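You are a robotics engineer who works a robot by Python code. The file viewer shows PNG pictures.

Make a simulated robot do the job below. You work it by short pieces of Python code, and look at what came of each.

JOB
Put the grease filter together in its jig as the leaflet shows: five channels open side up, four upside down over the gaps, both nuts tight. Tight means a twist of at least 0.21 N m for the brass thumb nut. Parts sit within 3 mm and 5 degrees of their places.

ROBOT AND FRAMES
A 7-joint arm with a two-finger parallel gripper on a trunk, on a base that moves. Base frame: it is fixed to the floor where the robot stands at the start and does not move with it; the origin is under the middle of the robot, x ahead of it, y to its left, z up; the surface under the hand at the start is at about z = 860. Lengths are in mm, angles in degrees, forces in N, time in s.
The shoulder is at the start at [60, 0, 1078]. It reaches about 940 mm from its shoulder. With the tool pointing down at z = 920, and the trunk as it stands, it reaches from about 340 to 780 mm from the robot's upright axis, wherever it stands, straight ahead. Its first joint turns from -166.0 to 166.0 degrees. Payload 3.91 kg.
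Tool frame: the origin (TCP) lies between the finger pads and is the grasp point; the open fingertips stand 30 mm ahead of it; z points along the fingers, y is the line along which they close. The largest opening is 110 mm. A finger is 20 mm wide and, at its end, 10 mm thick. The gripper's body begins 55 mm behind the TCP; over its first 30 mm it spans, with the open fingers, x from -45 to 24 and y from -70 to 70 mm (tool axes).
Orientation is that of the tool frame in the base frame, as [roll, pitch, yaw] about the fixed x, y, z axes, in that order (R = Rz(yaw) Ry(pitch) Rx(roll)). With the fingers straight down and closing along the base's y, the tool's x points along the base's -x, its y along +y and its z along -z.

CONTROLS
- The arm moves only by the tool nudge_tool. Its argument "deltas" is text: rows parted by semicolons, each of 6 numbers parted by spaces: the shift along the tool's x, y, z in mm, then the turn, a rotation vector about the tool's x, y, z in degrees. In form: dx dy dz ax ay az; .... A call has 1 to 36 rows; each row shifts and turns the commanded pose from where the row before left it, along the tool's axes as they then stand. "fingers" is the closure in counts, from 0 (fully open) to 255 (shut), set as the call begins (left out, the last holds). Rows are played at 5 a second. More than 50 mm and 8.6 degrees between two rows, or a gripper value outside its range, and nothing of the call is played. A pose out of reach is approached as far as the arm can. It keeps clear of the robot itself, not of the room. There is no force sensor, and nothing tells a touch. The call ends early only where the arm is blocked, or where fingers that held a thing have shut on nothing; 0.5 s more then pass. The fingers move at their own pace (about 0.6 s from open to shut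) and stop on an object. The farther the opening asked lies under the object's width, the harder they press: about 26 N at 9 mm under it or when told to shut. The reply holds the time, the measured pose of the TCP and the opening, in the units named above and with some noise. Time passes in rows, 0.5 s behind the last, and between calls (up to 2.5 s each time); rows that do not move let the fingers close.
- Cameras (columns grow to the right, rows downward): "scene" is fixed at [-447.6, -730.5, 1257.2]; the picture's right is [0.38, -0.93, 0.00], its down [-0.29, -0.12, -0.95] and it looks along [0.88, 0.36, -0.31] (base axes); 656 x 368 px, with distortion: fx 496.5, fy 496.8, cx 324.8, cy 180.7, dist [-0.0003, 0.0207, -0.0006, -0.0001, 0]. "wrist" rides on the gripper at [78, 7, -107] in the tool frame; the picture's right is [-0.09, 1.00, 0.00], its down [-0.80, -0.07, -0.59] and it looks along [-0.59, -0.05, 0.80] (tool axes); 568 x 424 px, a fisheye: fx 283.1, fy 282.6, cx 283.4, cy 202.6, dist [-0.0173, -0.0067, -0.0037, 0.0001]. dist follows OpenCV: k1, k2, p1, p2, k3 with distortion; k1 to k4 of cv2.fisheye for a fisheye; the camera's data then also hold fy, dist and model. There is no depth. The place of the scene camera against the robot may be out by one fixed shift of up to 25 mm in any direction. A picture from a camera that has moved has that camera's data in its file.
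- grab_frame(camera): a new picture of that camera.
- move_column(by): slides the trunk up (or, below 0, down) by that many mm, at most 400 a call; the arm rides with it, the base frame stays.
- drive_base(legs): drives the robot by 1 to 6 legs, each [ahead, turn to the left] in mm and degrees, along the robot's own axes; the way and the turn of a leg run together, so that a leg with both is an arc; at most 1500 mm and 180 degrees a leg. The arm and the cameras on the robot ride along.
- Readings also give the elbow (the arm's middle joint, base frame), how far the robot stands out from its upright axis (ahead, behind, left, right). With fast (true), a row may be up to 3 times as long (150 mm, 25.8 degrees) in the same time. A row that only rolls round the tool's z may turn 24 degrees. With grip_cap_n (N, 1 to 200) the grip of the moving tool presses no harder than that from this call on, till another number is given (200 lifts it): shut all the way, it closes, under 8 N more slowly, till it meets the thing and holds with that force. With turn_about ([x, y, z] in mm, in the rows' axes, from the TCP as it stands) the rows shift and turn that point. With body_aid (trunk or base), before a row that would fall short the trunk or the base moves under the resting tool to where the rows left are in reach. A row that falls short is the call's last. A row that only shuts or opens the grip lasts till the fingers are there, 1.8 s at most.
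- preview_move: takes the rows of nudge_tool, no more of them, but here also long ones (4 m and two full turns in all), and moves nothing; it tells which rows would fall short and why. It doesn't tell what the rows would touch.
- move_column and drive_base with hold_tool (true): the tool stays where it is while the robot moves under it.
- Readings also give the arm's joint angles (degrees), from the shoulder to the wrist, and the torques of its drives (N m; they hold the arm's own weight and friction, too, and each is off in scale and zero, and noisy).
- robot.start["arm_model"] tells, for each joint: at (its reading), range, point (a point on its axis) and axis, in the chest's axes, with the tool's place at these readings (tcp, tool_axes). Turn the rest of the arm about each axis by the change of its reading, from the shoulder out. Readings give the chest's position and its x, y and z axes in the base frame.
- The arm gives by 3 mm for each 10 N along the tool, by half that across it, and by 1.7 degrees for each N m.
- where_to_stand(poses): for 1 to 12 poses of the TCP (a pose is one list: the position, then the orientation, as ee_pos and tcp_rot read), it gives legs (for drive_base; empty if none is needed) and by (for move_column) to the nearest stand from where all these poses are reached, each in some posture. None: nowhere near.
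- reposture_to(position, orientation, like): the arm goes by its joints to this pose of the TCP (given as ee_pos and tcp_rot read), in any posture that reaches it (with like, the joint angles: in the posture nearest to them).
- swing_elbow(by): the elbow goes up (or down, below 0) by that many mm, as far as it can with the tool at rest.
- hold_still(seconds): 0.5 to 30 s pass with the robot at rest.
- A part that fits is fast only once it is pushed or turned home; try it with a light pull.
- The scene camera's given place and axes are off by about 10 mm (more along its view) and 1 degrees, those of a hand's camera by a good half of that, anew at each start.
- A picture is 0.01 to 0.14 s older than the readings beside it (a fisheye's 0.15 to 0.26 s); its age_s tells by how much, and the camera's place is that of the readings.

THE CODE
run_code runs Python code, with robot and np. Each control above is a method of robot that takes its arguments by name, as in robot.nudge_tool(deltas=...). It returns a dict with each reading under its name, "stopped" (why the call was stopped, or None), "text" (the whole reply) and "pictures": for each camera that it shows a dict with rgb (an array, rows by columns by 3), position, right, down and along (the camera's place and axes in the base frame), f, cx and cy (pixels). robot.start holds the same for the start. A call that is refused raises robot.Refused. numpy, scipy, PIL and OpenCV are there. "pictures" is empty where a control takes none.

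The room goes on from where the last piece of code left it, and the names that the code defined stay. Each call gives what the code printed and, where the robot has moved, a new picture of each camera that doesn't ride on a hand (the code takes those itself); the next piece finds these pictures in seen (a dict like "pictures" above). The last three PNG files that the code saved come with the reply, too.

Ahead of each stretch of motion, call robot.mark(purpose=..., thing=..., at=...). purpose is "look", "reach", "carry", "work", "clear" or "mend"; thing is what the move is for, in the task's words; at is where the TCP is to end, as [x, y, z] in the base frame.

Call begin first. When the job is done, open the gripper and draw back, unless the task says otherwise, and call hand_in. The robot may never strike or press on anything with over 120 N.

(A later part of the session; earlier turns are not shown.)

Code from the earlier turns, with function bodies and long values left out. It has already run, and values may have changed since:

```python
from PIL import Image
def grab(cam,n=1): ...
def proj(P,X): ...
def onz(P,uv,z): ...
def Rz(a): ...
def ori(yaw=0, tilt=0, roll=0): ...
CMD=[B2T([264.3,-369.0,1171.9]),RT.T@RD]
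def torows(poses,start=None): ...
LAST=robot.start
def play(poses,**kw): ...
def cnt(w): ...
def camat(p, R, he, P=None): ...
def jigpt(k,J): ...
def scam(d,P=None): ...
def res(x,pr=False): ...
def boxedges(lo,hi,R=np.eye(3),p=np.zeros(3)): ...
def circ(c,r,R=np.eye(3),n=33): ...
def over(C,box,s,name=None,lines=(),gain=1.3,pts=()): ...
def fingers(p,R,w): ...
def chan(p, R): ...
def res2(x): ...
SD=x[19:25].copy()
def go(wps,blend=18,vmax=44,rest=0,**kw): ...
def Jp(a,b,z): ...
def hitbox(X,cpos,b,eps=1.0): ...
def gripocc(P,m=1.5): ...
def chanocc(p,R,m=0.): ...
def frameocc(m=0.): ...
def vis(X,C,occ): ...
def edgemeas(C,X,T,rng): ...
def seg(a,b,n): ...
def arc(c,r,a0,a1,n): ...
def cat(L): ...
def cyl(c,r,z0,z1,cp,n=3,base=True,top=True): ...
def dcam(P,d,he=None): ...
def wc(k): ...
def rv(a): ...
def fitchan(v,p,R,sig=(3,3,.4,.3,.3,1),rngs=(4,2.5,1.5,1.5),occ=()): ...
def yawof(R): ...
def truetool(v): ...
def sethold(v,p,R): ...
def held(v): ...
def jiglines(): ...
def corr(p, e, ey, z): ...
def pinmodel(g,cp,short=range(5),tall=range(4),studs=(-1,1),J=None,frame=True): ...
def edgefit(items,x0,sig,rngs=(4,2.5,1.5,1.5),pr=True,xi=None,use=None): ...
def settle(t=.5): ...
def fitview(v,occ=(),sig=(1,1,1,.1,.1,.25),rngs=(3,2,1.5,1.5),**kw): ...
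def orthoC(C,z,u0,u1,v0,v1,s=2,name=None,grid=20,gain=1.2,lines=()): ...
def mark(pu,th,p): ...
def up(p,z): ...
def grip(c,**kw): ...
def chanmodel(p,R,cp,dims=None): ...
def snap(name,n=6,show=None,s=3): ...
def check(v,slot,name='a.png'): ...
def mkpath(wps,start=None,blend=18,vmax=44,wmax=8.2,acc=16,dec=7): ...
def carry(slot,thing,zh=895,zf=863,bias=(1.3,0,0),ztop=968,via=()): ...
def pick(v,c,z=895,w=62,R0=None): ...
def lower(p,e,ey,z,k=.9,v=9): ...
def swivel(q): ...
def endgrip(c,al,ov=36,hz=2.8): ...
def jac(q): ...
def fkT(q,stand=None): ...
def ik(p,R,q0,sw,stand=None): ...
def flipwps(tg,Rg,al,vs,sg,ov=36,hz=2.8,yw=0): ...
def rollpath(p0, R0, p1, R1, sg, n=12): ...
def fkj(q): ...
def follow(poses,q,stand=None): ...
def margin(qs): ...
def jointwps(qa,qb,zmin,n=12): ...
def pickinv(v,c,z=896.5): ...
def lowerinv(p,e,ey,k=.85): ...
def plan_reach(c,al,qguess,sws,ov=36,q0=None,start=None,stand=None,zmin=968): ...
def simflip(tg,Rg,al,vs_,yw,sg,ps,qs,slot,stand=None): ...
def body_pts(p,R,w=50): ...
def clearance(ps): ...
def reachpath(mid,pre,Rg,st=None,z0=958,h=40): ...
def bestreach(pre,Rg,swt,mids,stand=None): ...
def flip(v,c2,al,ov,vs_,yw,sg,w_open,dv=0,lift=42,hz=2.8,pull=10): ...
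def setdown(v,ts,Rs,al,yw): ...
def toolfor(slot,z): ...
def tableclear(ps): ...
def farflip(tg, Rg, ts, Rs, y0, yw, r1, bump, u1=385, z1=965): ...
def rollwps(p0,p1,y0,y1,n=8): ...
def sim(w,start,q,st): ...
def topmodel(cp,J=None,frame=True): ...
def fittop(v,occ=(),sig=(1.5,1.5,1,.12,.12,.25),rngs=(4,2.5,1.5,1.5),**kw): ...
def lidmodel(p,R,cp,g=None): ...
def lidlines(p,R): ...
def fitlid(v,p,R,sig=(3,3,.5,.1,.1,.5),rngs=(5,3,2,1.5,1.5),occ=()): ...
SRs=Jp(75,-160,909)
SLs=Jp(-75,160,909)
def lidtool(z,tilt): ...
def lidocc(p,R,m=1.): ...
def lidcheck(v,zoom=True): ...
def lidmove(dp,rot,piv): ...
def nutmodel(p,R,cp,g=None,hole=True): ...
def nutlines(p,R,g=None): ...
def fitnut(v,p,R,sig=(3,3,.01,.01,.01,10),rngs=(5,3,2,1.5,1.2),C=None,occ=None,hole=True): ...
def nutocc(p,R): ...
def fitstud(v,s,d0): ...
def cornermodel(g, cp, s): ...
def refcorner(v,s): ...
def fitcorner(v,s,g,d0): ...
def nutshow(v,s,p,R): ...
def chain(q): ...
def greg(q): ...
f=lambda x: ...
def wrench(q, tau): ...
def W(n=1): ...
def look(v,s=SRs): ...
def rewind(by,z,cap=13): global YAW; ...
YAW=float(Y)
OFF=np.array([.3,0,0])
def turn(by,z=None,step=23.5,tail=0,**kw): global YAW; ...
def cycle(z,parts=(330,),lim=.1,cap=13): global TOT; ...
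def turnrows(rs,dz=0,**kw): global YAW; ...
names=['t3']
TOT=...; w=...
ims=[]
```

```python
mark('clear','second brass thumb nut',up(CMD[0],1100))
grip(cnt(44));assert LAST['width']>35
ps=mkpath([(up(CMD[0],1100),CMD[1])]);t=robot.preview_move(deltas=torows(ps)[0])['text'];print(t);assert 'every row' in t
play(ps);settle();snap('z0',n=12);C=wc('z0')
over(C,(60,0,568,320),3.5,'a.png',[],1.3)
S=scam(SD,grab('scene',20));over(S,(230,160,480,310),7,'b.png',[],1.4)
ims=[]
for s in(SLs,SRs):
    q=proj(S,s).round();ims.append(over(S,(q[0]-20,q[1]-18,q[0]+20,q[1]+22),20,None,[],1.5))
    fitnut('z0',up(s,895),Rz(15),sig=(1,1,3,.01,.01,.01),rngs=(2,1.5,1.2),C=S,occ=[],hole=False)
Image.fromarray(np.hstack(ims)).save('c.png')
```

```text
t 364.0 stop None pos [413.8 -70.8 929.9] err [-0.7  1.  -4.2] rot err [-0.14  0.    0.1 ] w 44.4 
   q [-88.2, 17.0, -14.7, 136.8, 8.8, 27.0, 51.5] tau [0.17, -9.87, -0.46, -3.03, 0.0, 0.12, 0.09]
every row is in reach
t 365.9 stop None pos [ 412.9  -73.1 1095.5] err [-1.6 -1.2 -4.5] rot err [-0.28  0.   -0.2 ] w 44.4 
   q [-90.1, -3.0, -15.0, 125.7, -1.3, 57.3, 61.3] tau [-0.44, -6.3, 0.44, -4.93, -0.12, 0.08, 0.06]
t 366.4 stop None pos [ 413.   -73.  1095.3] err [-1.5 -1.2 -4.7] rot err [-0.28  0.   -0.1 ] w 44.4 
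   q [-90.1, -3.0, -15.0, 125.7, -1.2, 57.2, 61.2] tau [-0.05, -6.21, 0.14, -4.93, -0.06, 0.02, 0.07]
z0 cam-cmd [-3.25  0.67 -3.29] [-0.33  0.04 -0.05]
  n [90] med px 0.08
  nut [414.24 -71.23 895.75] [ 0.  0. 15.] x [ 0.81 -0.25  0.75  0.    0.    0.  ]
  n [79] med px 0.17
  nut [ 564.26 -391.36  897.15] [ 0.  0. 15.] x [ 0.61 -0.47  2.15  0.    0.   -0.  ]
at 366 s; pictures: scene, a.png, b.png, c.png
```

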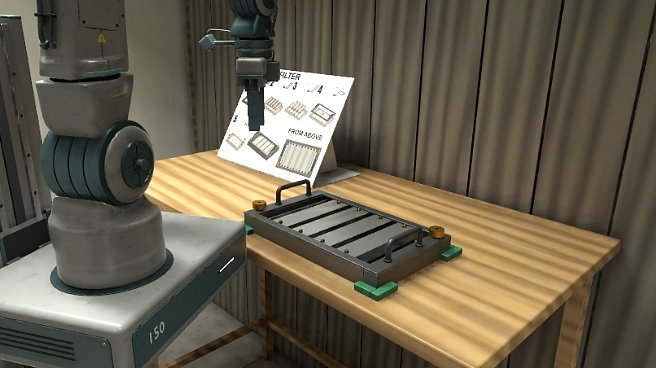

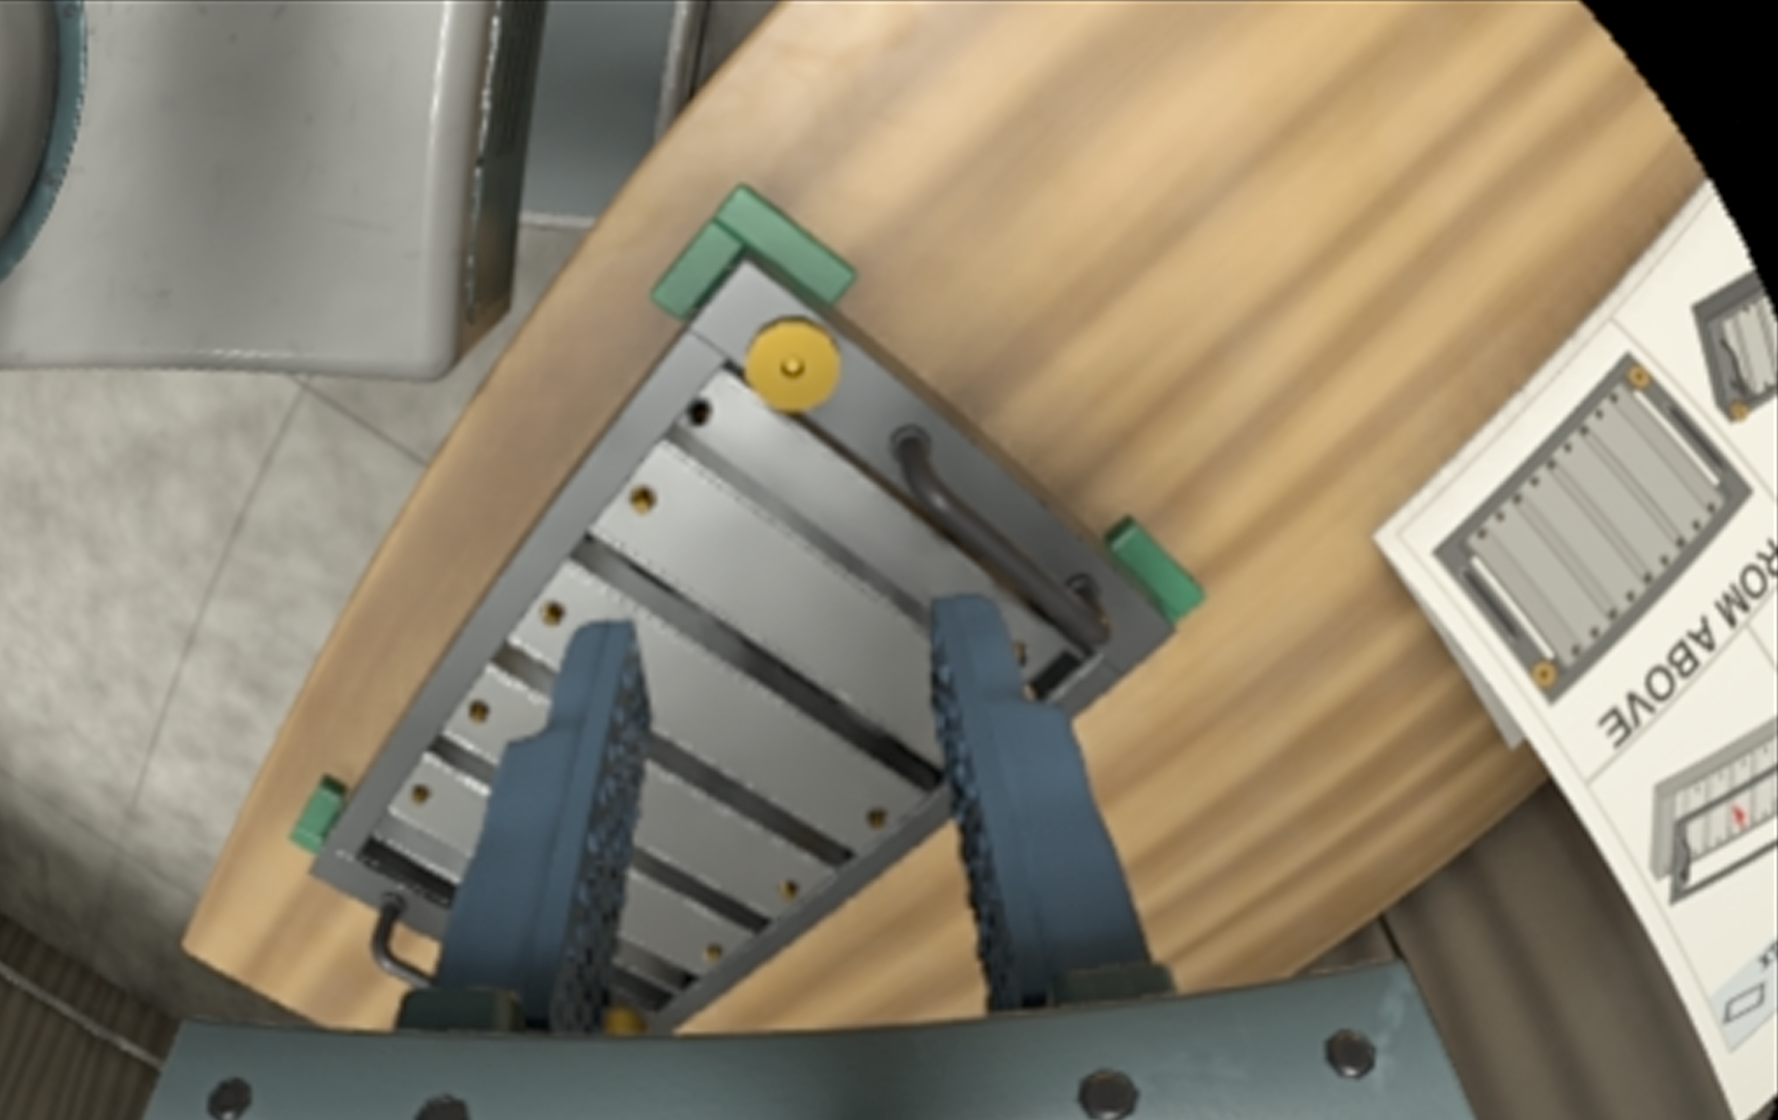

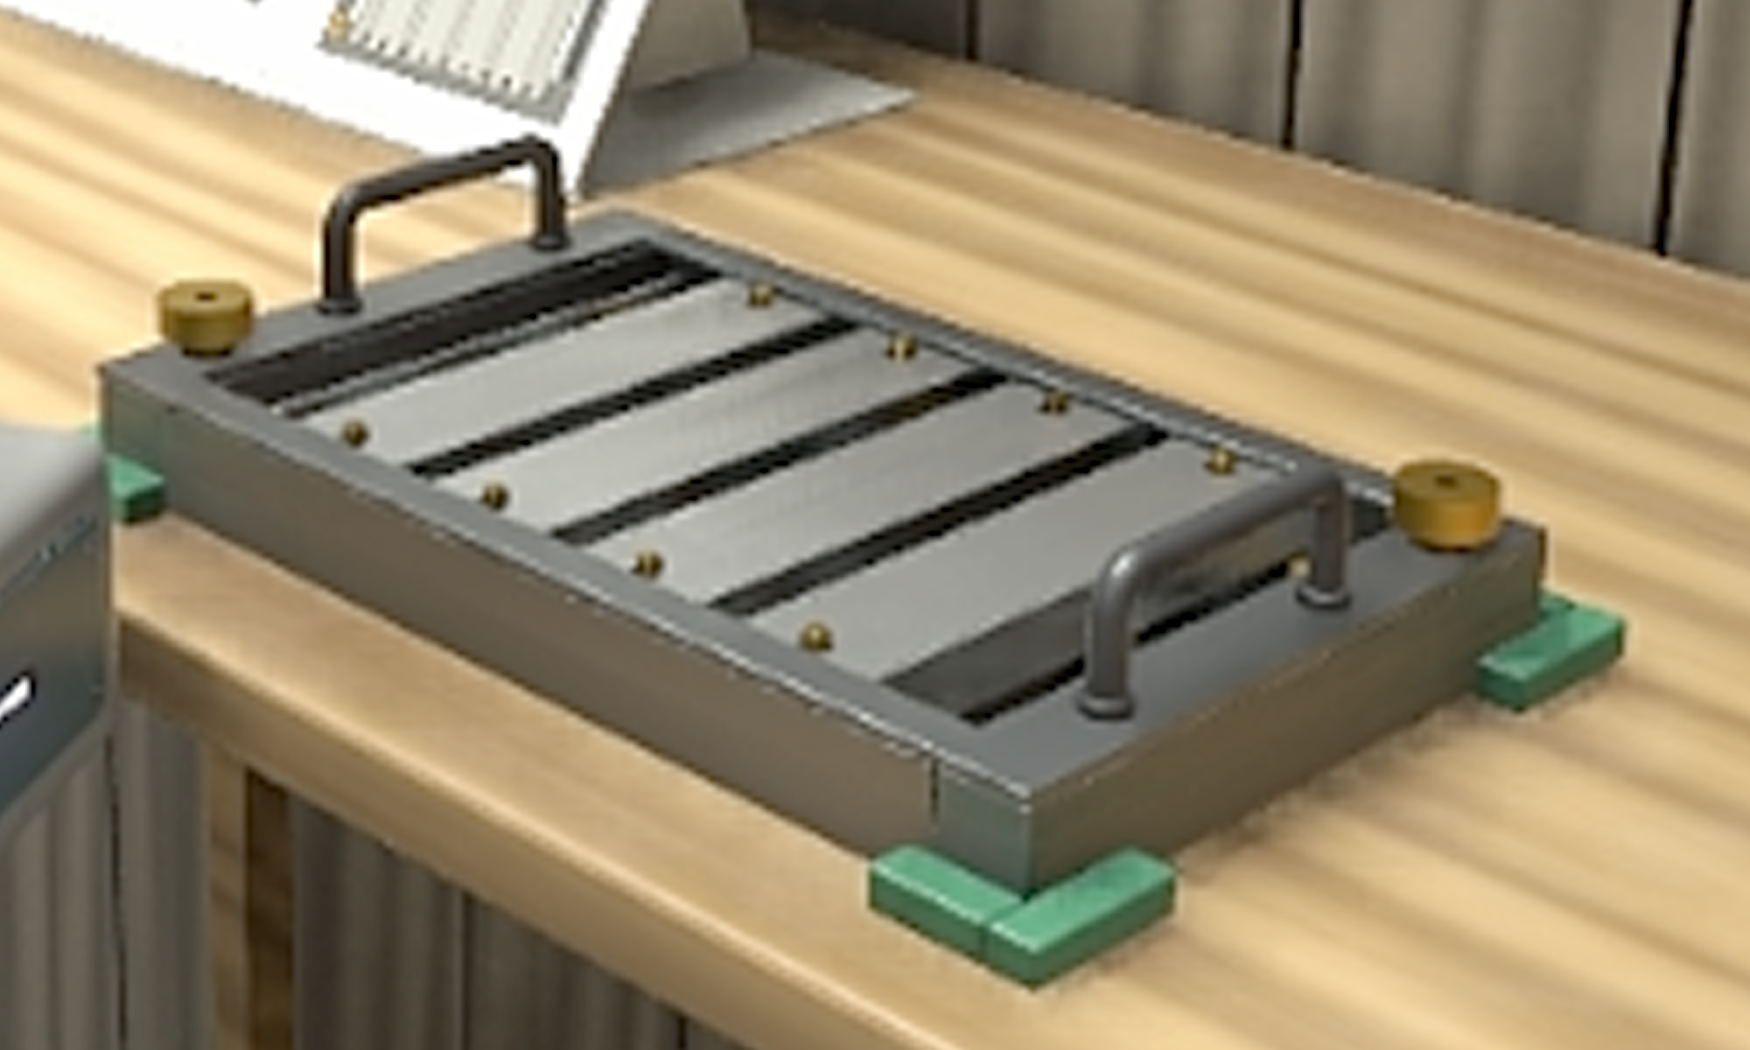

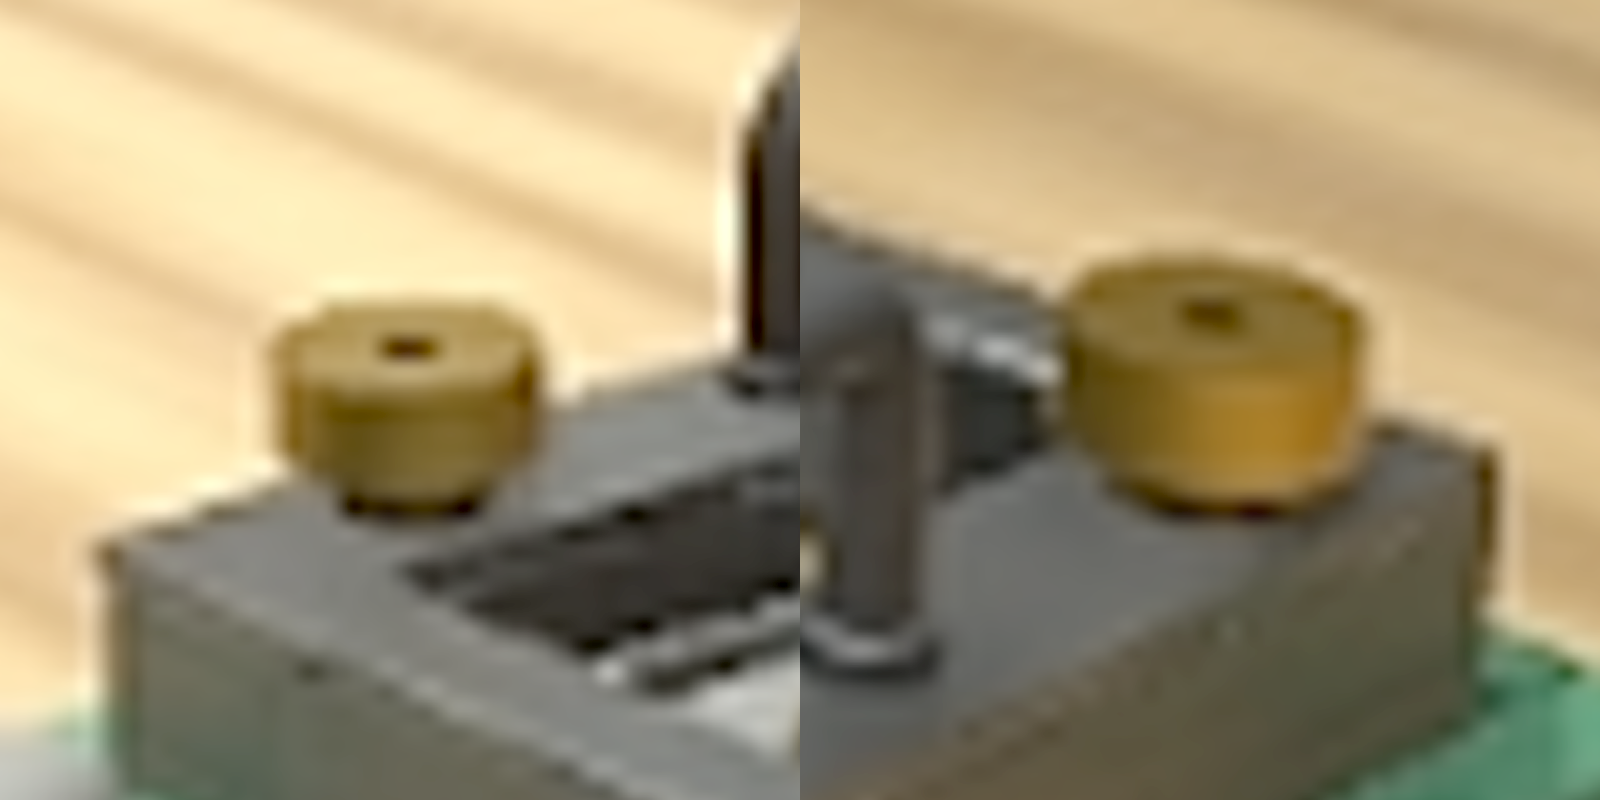

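Request:
hand_in()

```text
Handed in.
```

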